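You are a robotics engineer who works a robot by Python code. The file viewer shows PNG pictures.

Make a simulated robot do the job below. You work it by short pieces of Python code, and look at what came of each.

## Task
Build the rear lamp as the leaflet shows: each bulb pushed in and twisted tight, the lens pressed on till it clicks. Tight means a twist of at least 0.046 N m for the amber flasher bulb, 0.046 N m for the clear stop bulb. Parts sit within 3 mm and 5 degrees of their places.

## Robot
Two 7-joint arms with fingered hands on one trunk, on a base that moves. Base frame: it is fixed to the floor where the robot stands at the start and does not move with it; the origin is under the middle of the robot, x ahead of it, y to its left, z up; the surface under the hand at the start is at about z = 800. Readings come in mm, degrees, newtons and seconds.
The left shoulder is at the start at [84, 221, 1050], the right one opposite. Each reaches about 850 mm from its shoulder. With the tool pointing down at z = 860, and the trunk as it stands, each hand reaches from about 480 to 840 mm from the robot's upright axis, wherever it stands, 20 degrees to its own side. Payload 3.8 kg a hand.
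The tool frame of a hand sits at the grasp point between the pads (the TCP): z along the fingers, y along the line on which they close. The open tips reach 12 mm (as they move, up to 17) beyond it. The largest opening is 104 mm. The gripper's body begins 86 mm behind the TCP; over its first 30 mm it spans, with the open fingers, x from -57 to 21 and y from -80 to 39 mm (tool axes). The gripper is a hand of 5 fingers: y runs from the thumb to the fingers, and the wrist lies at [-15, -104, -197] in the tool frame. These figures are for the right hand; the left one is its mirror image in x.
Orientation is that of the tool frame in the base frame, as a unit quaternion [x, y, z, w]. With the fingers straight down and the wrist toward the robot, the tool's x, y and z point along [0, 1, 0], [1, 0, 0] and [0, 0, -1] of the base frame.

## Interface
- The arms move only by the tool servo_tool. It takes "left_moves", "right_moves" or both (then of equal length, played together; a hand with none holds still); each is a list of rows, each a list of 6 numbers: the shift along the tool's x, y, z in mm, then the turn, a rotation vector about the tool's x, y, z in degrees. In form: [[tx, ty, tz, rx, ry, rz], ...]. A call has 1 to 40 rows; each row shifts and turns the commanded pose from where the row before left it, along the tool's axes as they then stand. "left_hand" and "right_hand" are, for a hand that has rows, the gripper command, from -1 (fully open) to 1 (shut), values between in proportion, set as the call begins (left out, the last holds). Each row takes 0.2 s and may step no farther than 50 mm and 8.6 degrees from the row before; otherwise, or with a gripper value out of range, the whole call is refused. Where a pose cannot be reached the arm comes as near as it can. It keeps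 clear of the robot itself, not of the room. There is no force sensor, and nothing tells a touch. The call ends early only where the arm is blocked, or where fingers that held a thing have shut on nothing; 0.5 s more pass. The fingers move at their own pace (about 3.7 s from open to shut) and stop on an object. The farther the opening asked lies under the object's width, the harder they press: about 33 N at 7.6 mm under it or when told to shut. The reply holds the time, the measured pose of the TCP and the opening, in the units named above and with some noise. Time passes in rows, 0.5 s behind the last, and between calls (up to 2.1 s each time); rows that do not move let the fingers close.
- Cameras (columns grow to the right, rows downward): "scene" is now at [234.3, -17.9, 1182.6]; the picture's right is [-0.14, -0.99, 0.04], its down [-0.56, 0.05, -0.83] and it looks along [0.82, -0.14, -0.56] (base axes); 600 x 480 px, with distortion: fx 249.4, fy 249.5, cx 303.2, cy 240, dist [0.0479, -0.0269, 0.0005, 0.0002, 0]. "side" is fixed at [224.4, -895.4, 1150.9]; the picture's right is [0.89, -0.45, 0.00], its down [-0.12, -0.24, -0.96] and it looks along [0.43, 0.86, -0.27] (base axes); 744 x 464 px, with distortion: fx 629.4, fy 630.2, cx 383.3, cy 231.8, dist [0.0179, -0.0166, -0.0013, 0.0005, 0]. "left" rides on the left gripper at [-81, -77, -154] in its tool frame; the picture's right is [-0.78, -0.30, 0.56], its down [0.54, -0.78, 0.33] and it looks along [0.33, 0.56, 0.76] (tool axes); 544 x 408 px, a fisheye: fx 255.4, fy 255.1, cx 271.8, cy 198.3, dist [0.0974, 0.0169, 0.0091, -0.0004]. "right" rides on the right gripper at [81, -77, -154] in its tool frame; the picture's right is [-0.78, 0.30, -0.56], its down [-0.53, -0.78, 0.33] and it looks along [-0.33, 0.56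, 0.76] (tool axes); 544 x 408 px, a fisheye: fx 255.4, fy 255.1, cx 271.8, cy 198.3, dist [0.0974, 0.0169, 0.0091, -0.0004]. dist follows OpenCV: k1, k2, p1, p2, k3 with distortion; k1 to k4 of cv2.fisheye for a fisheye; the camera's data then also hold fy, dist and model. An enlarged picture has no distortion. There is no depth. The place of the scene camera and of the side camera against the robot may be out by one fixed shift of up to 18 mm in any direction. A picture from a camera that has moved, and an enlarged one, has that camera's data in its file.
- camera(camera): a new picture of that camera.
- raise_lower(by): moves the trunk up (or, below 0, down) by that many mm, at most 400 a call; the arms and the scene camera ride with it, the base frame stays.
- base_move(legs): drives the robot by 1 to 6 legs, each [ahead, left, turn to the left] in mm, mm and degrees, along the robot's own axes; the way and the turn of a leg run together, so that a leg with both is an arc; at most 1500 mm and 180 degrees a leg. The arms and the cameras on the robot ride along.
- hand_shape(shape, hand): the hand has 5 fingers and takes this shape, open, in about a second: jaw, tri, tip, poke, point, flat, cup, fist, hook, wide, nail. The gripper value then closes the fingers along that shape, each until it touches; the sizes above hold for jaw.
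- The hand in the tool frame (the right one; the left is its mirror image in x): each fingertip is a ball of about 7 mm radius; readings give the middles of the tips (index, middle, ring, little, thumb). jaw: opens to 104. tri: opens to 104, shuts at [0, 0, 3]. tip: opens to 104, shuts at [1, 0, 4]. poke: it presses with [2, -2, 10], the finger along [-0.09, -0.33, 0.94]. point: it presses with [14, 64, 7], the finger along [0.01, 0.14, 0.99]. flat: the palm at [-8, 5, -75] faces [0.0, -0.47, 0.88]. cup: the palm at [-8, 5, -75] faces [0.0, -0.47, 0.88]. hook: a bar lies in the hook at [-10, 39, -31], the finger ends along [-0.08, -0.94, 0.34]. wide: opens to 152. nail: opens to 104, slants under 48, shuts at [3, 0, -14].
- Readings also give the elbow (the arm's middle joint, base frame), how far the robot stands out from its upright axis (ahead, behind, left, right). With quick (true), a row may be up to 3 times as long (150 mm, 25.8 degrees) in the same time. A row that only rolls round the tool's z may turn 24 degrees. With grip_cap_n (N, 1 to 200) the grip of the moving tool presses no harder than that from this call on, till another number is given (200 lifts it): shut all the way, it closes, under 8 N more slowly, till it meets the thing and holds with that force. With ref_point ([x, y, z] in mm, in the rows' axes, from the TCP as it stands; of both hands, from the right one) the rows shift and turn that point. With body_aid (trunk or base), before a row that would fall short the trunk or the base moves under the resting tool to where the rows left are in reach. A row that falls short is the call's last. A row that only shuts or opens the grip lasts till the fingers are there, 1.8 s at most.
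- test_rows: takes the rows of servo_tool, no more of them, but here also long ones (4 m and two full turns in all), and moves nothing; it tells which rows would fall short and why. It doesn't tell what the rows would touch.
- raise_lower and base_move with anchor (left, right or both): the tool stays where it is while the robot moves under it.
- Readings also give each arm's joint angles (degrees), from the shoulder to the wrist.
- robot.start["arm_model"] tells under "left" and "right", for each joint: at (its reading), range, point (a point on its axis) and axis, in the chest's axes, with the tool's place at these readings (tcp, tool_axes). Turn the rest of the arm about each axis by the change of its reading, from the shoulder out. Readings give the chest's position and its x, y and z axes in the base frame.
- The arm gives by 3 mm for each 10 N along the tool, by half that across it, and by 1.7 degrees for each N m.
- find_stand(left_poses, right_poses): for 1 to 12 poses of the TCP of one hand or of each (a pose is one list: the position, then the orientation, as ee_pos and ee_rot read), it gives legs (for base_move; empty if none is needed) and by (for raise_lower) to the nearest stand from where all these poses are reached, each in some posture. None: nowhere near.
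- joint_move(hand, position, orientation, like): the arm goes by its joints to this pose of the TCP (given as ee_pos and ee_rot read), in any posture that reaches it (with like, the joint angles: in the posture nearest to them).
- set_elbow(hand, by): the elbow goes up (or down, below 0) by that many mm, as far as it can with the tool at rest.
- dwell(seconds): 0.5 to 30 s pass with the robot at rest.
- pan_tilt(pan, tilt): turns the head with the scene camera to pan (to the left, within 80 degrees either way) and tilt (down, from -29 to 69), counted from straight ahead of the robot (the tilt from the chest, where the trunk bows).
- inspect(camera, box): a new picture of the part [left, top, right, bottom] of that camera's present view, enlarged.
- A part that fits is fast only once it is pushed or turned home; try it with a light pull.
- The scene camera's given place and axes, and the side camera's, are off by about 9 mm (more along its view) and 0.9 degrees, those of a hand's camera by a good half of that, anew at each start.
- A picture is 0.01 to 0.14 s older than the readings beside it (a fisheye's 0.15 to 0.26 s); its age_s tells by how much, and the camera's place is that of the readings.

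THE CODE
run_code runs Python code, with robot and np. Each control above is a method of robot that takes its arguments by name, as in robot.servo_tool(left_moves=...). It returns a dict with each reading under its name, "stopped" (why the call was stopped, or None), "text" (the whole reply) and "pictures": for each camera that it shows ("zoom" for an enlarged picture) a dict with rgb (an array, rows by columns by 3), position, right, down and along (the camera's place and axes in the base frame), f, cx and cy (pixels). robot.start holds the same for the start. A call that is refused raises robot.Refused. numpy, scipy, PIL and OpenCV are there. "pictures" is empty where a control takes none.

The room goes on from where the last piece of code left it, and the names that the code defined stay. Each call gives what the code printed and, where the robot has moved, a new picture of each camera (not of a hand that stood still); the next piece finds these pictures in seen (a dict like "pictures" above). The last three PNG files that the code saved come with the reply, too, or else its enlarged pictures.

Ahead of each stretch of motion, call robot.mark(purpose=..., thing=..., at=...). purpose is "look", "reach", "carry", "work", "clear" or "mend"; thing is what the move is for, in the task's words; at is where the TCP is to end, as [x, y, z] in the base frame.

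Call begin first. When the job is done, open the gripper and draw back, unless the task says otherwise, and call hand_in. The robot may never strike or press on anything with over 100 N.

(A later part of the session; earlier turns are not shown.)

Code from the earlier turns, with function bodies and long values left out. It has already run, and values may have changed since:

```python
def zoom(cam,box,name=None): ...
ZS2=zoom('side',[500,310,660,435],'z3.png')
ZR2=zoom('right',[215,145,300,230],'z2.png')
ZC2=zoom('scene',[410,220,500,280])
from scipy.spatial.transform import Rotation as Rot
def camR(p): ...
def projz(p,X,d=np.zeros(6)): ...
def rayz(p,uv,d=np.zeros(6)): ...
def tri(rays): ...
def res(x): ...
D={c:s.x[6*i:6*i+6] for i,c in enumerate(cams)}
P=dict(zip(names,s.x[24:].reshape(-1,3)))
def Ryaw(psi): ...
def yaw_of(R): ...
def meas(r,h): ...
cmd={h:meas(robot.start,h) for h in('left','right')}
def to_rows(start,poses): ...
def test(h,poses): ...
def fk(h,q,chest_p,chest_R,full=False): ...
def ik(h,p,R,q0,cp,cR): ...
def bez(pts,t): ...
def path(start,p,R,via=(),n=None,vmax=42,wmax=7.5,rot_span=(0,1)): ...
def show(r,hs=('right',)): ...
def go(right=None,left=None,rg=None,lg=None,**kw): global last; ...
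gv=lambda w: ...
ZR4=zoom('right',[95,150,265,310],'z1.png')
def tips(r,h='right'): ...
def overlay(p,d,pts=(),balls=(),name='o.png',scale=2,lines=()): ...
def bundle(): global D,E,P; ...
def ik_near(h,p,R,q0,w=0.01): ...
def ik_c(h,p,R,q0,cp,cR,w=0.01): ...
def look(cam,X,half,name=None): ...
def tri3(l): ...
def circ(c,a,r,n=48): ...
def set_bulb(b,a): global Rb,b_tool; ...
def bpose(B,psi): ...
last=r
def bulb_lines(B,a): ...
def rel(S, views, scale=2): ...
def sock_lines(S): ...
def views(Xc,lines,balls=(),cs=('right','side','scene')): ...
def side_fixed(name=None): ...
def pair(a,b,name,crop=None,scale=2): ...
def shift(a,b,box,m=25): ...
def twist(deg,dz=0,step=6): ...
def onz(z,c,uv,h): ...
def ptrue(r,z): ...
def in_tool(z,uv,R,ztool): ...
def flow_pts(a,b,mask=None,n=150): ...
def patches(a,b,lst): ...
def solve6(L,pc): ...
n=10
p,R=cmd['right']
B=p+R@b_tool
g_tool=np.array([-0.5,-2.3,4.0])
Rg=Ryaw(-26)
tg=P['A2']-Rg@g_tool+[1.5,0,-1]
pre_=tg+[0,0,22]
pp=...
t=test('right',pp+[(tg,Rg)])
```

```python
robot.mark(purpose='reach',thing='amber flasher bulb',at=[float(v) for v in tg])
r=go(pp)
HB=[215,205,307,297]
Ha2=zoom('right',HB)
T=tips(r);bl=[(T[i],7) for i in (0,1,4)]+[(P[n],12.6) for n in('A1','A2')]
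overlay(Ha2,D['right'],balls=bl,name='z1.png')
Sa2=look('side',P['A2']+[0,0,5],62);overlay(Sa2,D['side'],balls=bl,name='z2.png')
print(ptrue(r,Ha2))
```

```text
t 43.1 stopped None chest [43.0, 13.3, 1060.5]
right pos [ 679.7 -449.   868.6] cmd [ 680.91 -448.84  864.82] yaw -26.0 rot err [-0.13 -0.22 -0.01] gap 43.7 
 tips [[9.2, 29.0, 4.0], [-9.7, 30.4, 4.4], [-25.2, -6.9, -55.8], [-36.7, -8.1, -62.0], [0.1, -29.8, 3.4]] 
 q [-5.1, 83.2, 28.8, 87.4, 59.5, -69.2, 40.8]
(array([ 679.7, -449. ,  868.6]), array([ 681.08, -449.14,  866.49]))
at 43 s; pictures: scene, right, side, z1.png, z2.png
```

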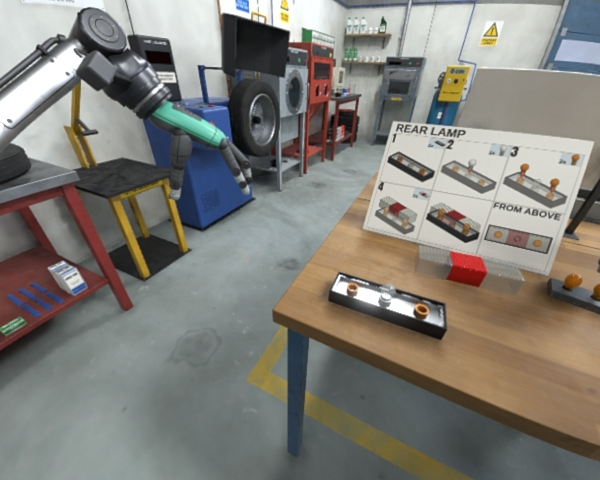

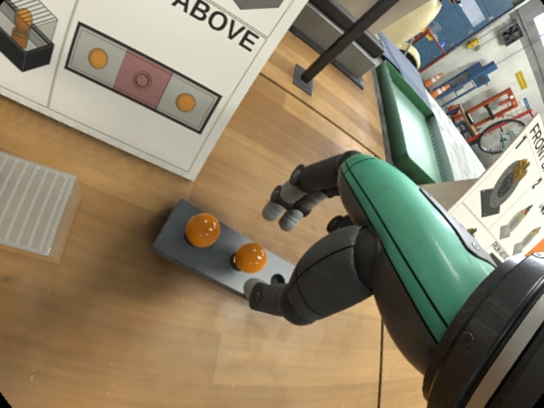

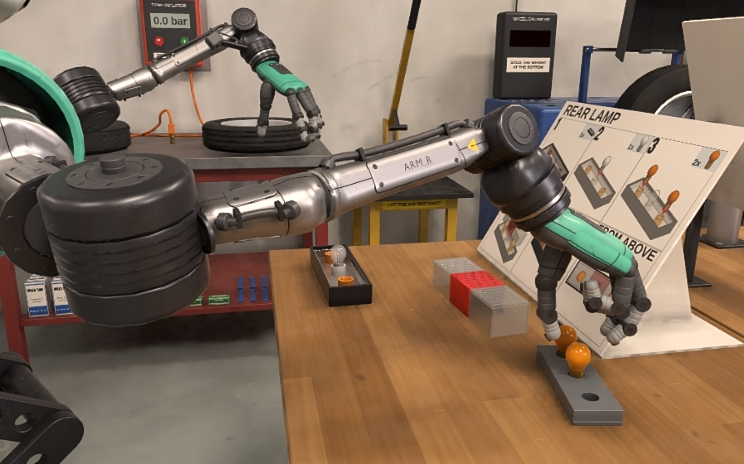

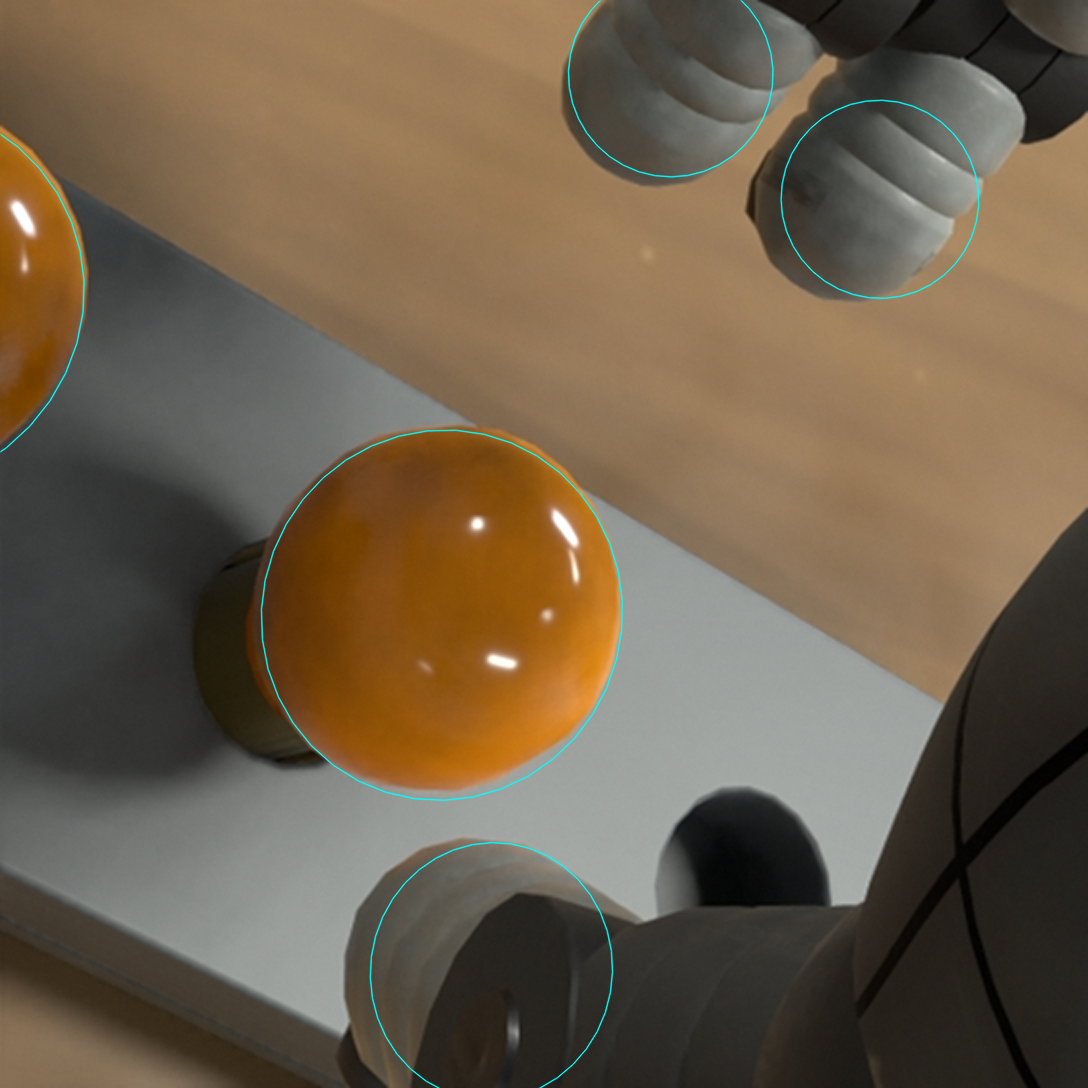

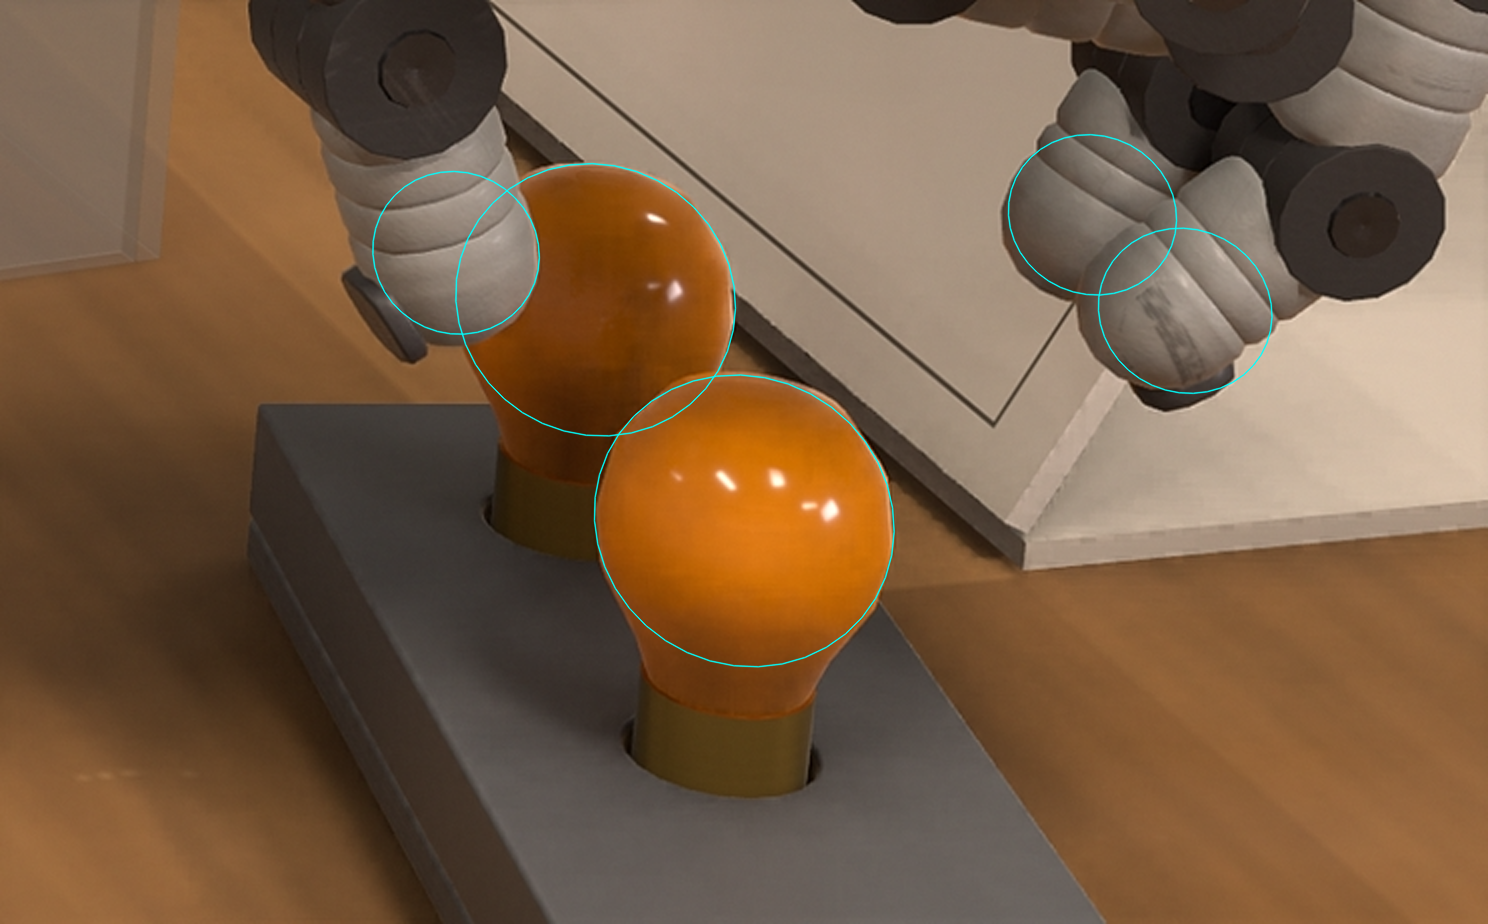

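```python
ZLh=look('left',P['S2'],55,'z1.png');ZCh=look('scene',P['S2'],70,'z2.png');ZSh=side_fixed('z3.png')
```

```text
at 43 s; pictures: z1.png, z2.png, z3.png
```

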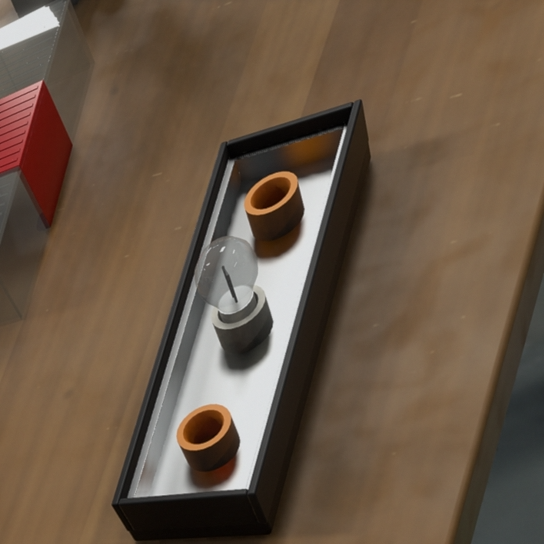

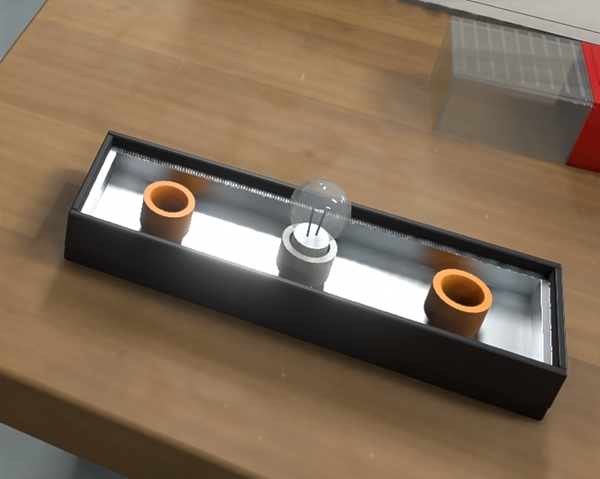

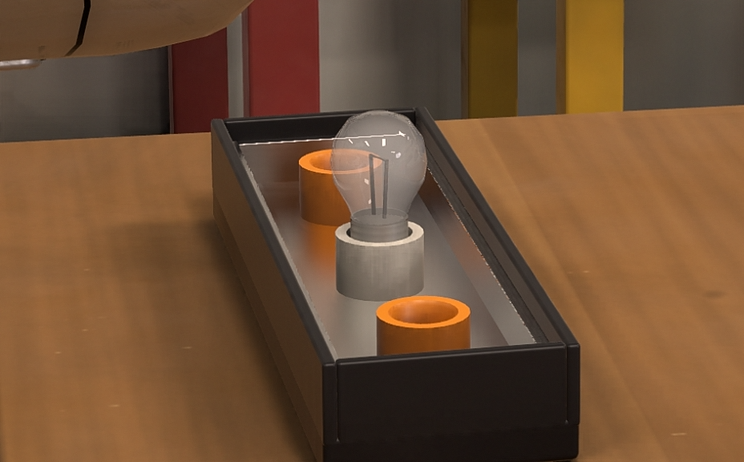

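```python
s1=tri3([(ZLh,'left',(204.5,426.5)),(ZCh,'scene',(169,199)),(ZSh,'side',(340,162))])
s3=tri3([(ZLh,'left',(271.5,192.5)),(ZCh,'scene',(462,291)),(ZSh,'side',(423,312))])
print(s1,s3,(s1+s3)/2)
Rm=meas(last,'right')[1]
now=in_tool(Ha2,(220.5,304),Rm,28.1);want=in_tool(Ha2,(316,276),Rm,5);print(now,want)
p,R=cmd['right'];tg=p+R@(now-want)
r=go(path(cmd['right'],tg,R,via=[tg+[0,0,10]],n=4))
Ha2b=zoom('right',HB,'z1.png');Sa2b=look('side',P['A2']+[0,0,5],62,'z2.png')
```

```text
res [0.27, 0.67, 0.43]
  res [0.33, 0.8, 0.5]
[588.89  18.85 827.85] [ 562.02 -101.93  827.97] [575.45 -41.54 827.91]
[-1.36 -3.24 28.1 ] [-2.19 -2.59  5.  ]
t 44.2 stopped None chest [42.9, 13.2, 1060.5]
right pos [ 679.2 -449.6  842.9] cmd [ 680.69 -447.81  841.72] yaw -26.0 rot err [-0.13 -0.22 -0.01] gap 43.7 
 tips [[9.2, 29.0, 4.0], [-9.7, 30.4, 4.4], [-25.2, -6.9, -55.8], [-36.7, -8.1, -62.0], [0.1, -29.8, 3.4]] 
 q [-5.9, 81.9, 26.7, 87.8, 58.1, -66.5, 42.1]
at 44 s; pictures: scene, right, side, z1.png, z2.png
```

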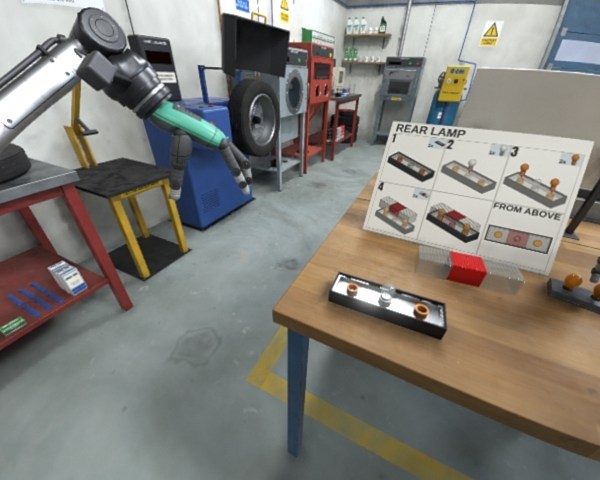

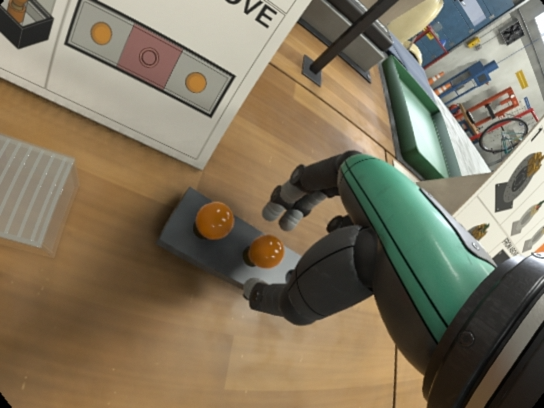

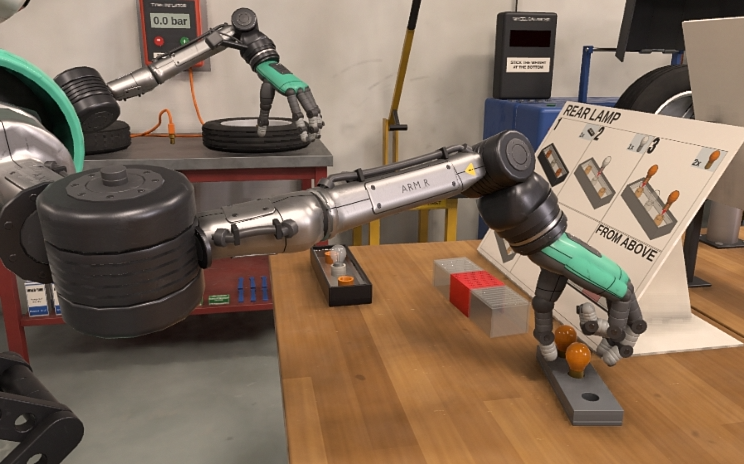

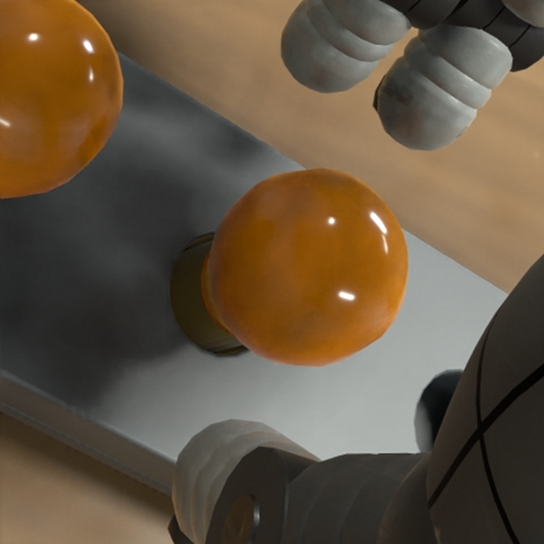

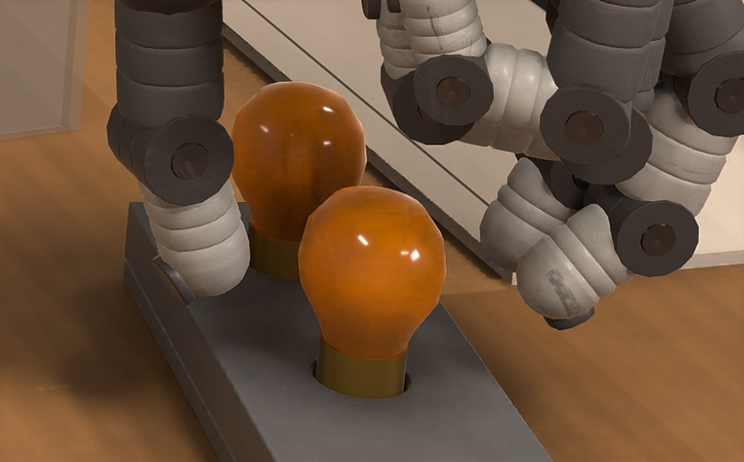

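```python
p,R=cmd['right'];q=p+R@[1.3,0.4,0]
r=go([(q,R)]*7,rg=1,grip_cap_n=12)
Ha2c=zoom('right',HB);Sa2c=look('side',P['A2']+[0,0,5],62)
pair(Ha2b,Ha2c,'z1.png',None,1.3);pair(Sa2b,Sa2c,'z2.png',None,1)
```

```text
t 46.1 stopped None chest [42.9, 13.3, 1060.5]
right pos [ 679.7 -448.1  842.3] cmd [ 681.62 -446.81  841.72] yaw -26.0 rot err [-0.19 -0.12 -0.01] gap 16.2 
 tips [[9.2, 14.1, 4.2], [-8.2, 16.3, 3.3], [-25.9, -6.8, -59.7], [-36.6, -8.0, -65.3], [-0.2, -17.7, 3.3]] 
 q [-5.8, 82.4, 26.3, 87.5, 58.5, -66.2, 42.3]
at 46 s; pictures: scene, right, side, z1.png, z2.png
```

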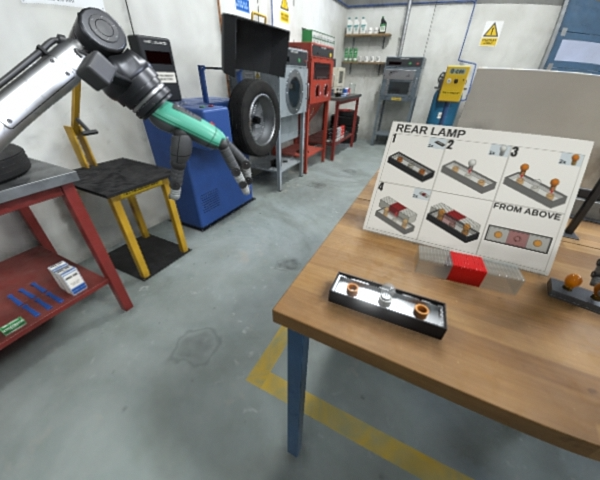

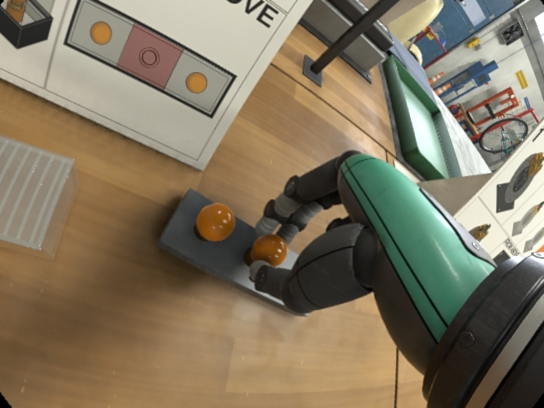

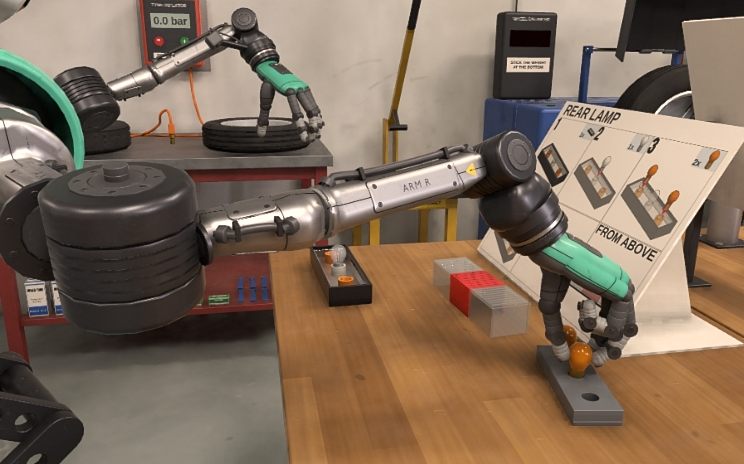

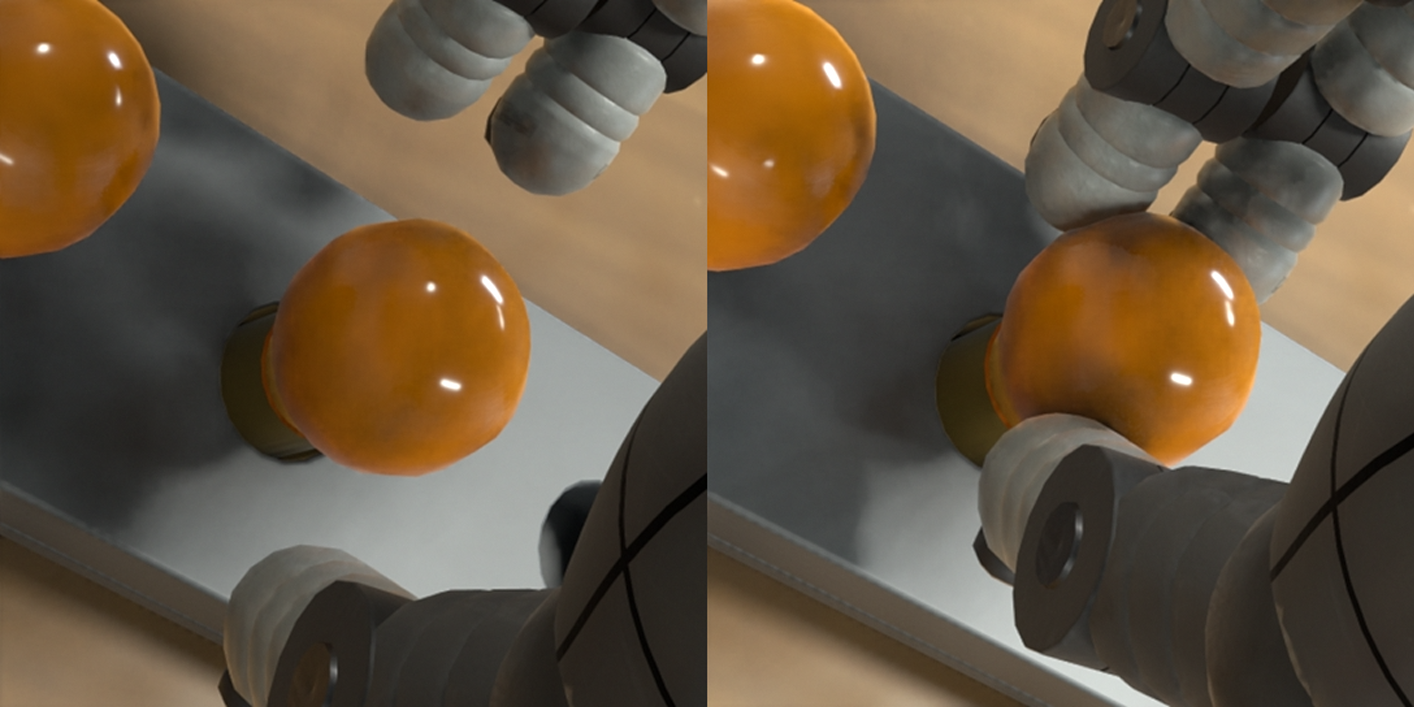

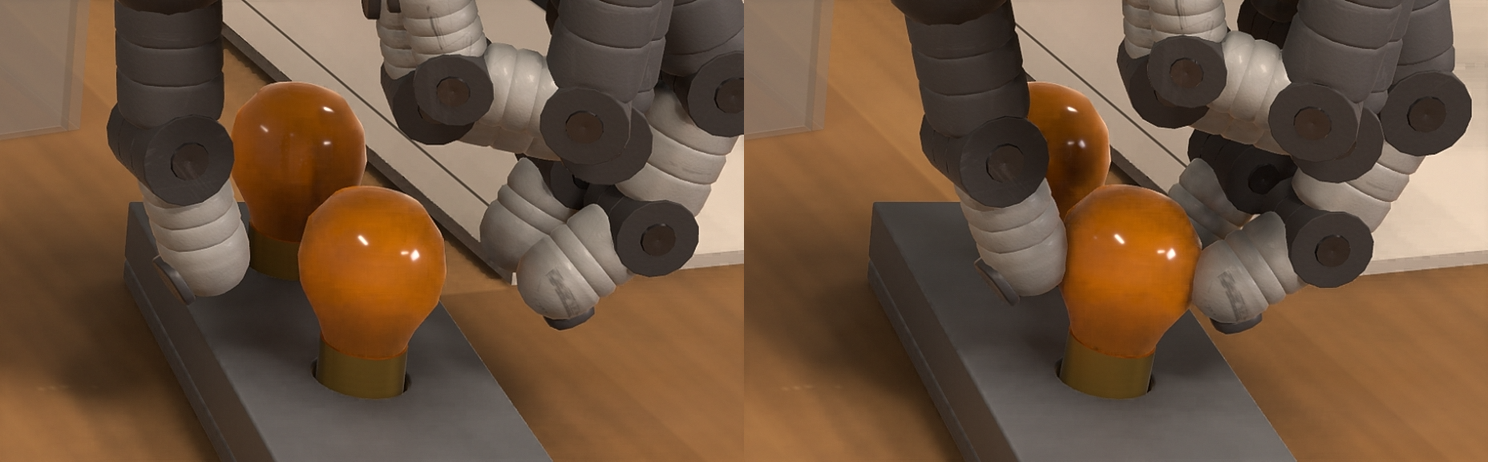

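```python
def set_housing(c,ang):
    global SK
    u=np.array([np.cos(np.radians(ang)),np.sin(np.radians(ang)),0]);c=np.array([c[0],c[1],828.2])
    SK={'S1':c+61.7*u,'S2':c,'S3':c-61.7*u}
set_housing((576.2,-40.3),77.5)
set_bulb([0.3,-2.3,37],[0.03,-0.05,1])
pt,Rt=bpose(SK['S1']+[1.5,0,20],100)
p,R=cmd['right']
up=[(p+[0,0,z],R) for z in(4,14,30)]
pp=path(up[-1],pt,Rt,via=[p+[0,0,80],p+[-40,20,120],(570,-250,930),pt+[-10,-10,70],pt+[0,0,60]],vmax=46,wmax=8.4)
# keep the lift flowing into the carry
pp=up+pp[1:]
rows=np.array(to_rows(cmd['right'],pp));print(len(pp),np.linalg.norm(rows[:,:3],axis=1).round(0),np.linalg.norm(rows[:,3:],axis=1).round(1))
print(np.array([p for p,_ in pp[-9:]]).round(0))
ex=[bpose(SK['S1']+[0,0,-15],a) for a in range(100,-31,-13)]
t=test('right',pp+ex);print(t)
```

```text
25 [ 4. 10. 16. 12. 14. 18. 22. 26. 29. 31. 33. 34. 35. 36. 35. 34. 33. 31. 29. 26. 22. 18. 14.  9.  3.] [0.  0.  0.  2.7 3.2 4.2 5.2 6.  6.7 7.2 7.7 8.  8.2 8.2 8.2 8.  7.7 7.2 6.7 6.  5.2 4.2 3.2 2.  0.7]
[[ 589. -101.  941.]
 [ 587.  -70.  940.]
 [ 587.  -41.  937.]
 [ 587.  -16.  932.]
 [ 588.    5.  924.]
 [ 589.   17.  910.]
 [ 590.   20.  897.]
 [ 590.   20.  888.]
 [ 590.   20.  885.]]
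every row is in reach
right fingertips at the last pose, as now bent (base frame): [[605.0, 21.0, 849.0], [598.0, 4.0, 849.0], [568.0, 5.0, 913.0], [562.0, -4.0, 919.0], [573.0, 29.0, 848.0]]
at 46 s; pictures: scene, side
```

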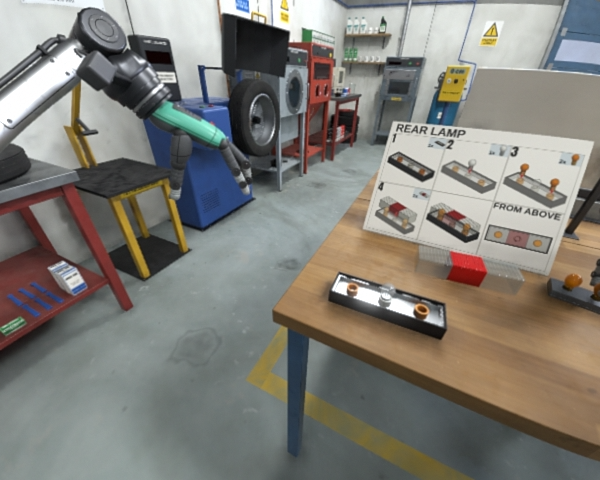

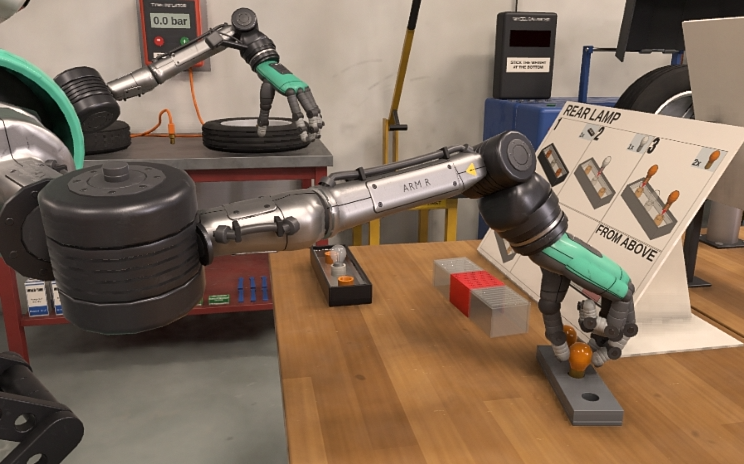

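```python
robot.mark(purpose='carry',thing='amber flasher bulb',at=[float(v) for v in pt-[0,0,33]])
r=go(pp)
p,R=meas(r,'right');Bp=p+R@b_tool;ap=R@Rb[:,2];print(Bp-SK['S1'],ap)
V=views(SK['S1']+[0,0,18],bulb_lines(Bp,ap)+sock_lines(SK['S1']),cs=('left','side','scene'))
V['right']=zoom('right',HB)
for c in V: print(c,[((projz(V[c],X,D[c])+.5)*2-.5).round(0) for X in(SK['S1'],Bp,Bp-17.5*ap)])
```

```text
t 51.4 stopped None chest [43.1, 13.5, 1060.4]
right pos [588.7  20.7 887.1] cmd [590.18  20.24 885.26] yaw 99.9 rot err [-0.09 -0.04  0.13] gap 15.1 
 tips [[8.2, 14.4, 3.6], [-8.2, 16.3, 3.3], [-24.7, -3.9, -66.0], [-37.9, -6.2, -70.1], [-0.3, -17.0, 3.2]] 
 q [-44.1, 130.6, 52.6, 90.6, 145.6, -53.6, -65.4]
[ 0.03  0.52 21.84] [ 0.  0. -1.]
left [array([558., 689.]), array([506., 576.]), array([462., 474.])]
side [array([754., 628.]), array([748., 435.]), array([746., 281.])]
scene [array([591., 603.]), array([614., 463.]), array([637., 346.])]
right [array([205., 671.]), array([353., 615.]), array([484., 570.])]
at 51 s; pictures: scene, right, side, z1.png, z2.png, z3.png
```

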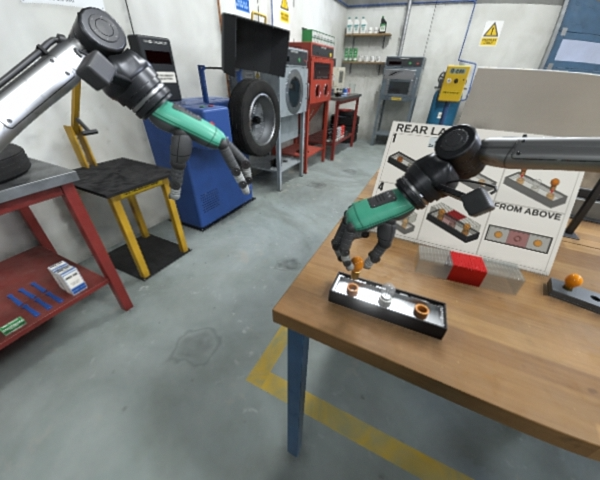

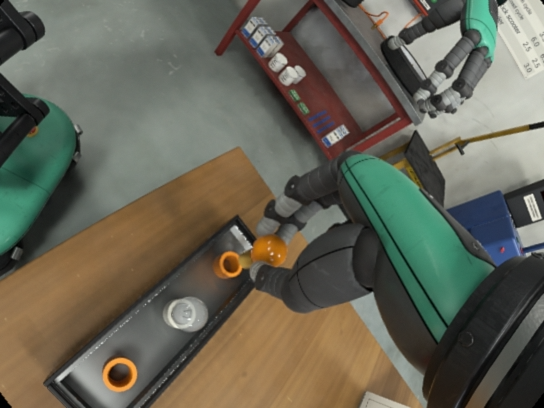

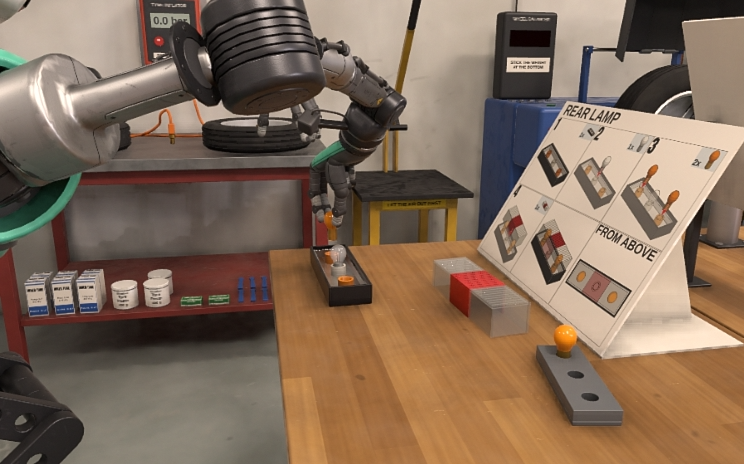

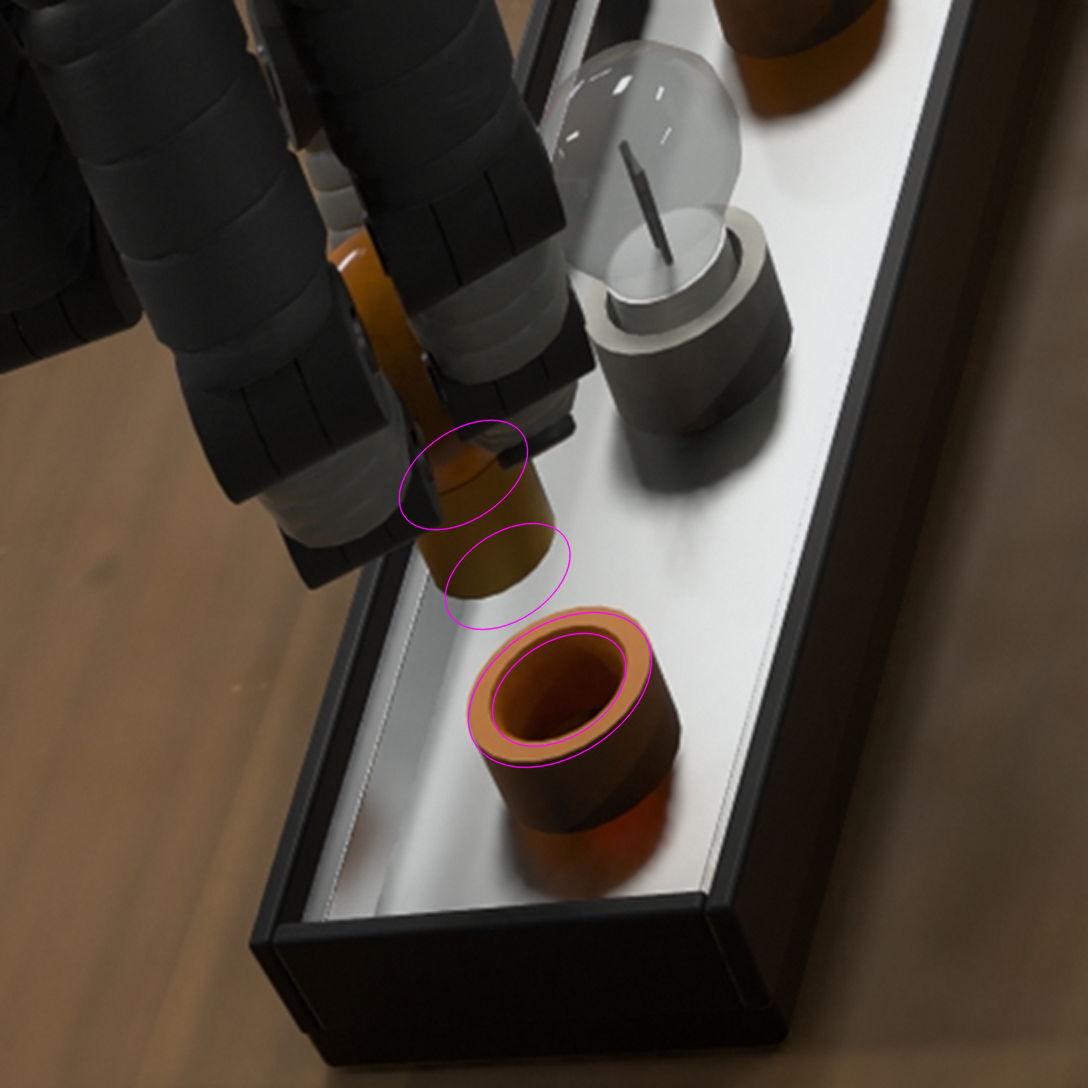

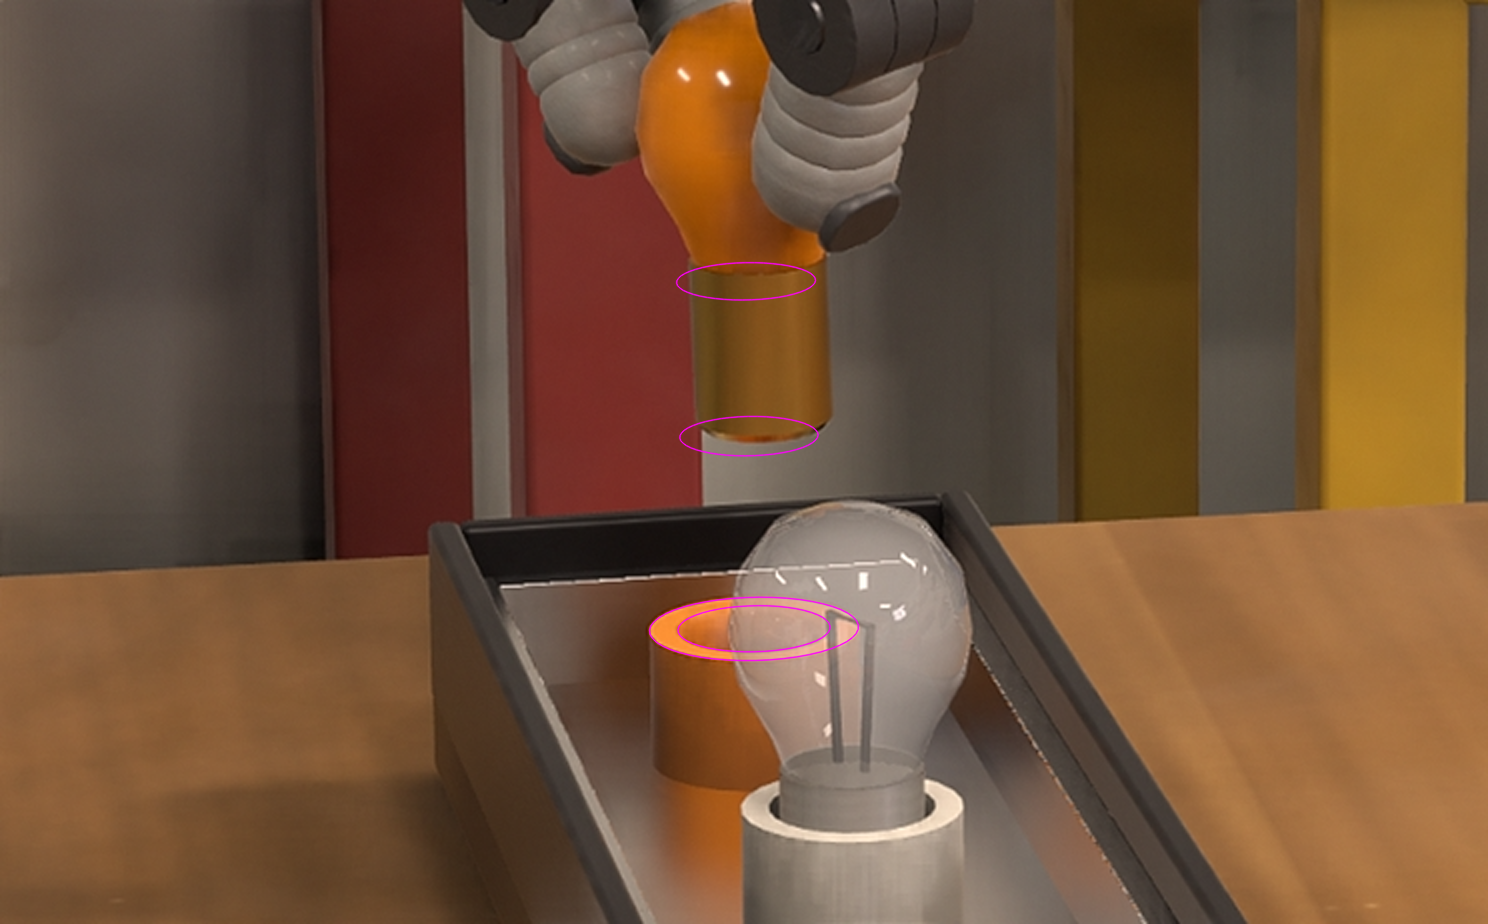

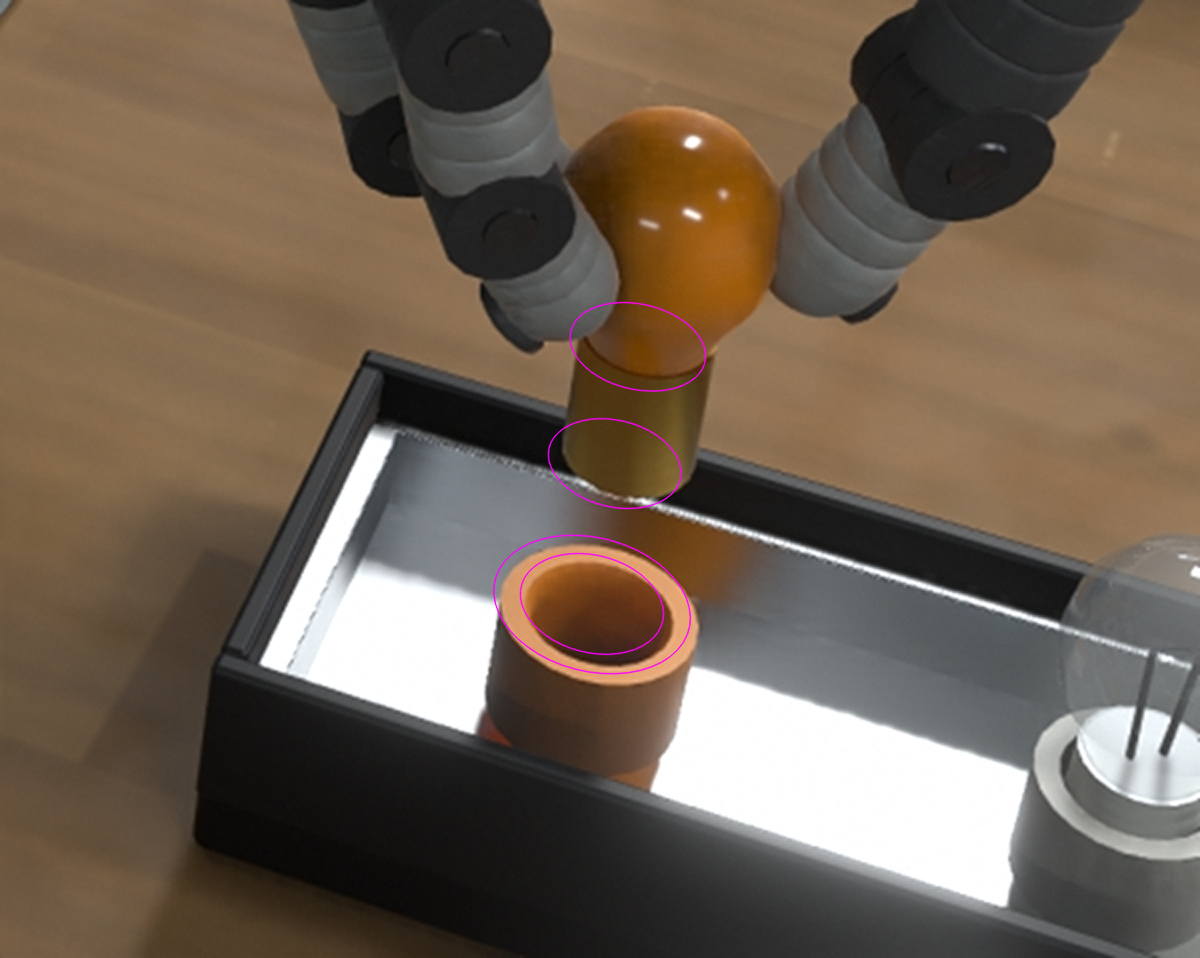

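```python
S=SK['S1']
Bn=rel(S,[(V['left'],'left',(559,684),(491,546)),(V['side'],'side',(754,629),(764,417)),(V['scene'],'scene',(599,614),(630,452))])
Bt=rel(S,[(V['left'],'left',(559,684),(447,441)),(V['side'],'side',(754,629),(758,255)),(V['scene'],'scene',(599,614),(646,332))])
def align(S,Bn,Bt,h=3,gain=0.9):
    a=(Bn-Bt)/np.linalg.norm(Bn-Bt);w=np.cross(a,[0,0,-1])*gain;Q=Rot.from_rotvec(w).as_matrix();print('lean fix',np.degrees(w))
    p,R=cmd['right'];B=p+R@b_tool
    return B+Q@(p-B)+(S+[0,0,h]-Bn),Q@R
pt,Rt=align(S,Bn,Bt)
r=go(path(cmd['right'],pt,Rt,n=4))
Bp=S+[0,0,3];ap=np.array([0,0,-1.])
V=views(S+[0,0,12],bulb_lines(Bp,ap)+sock_lines(S),cs=('right','side','scene'))
for c in V: print(c,[((projz(V[c],X,D[c])+.5)*2-.5).round(0) for X in(S,Bp,Bp-17.5*ap)])
print('axis in tool',Rt.T@ap)
```

```text
rel [ 1.18 -0.62 24.48] res [ 0.37  2.75 -0.92 -1.22  2.75 -0.29]
  rel [ 0.86  0.01 42.65] res [ 0.22  3.74 -1.88 -1.32  3.93 -0.86]
lean fix [1.78 0.91 0.  ]
t 52.6 stopped None chest [43.0, 13.2, 1060.4]
right pos [588.9  20.5 864.3] cmd [589.59  19.71 863.79] yaw 99.8 rot err [ 0.05 -0.1   0.19] gap 15.1 
 tips [[8.2, 14.4, 3.6], [-8.2, 16.3, 3.3], [-24.7, -3.9, -66.0], [-37.9, -6.2, -70.1], [-0.3, -17.0, 3.2]] 
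 q [-47.5, 129.5, 53.0, 90.8, 146.5, -51.7, -68.1]
right [array([477., 560.]), array([498., 551.]), array([632., 497.])]
side [array([754., 575.]), array([753., 549.]), array([750., 398.])]
scene [array([590., 561.]), array([594., 542.]), array([616., 429.])]
axis in tool [ 0.02 -0.08  1.  ]
at 53 s; pictures: scene, right, side, z1.png, z2.png, z3.png
```

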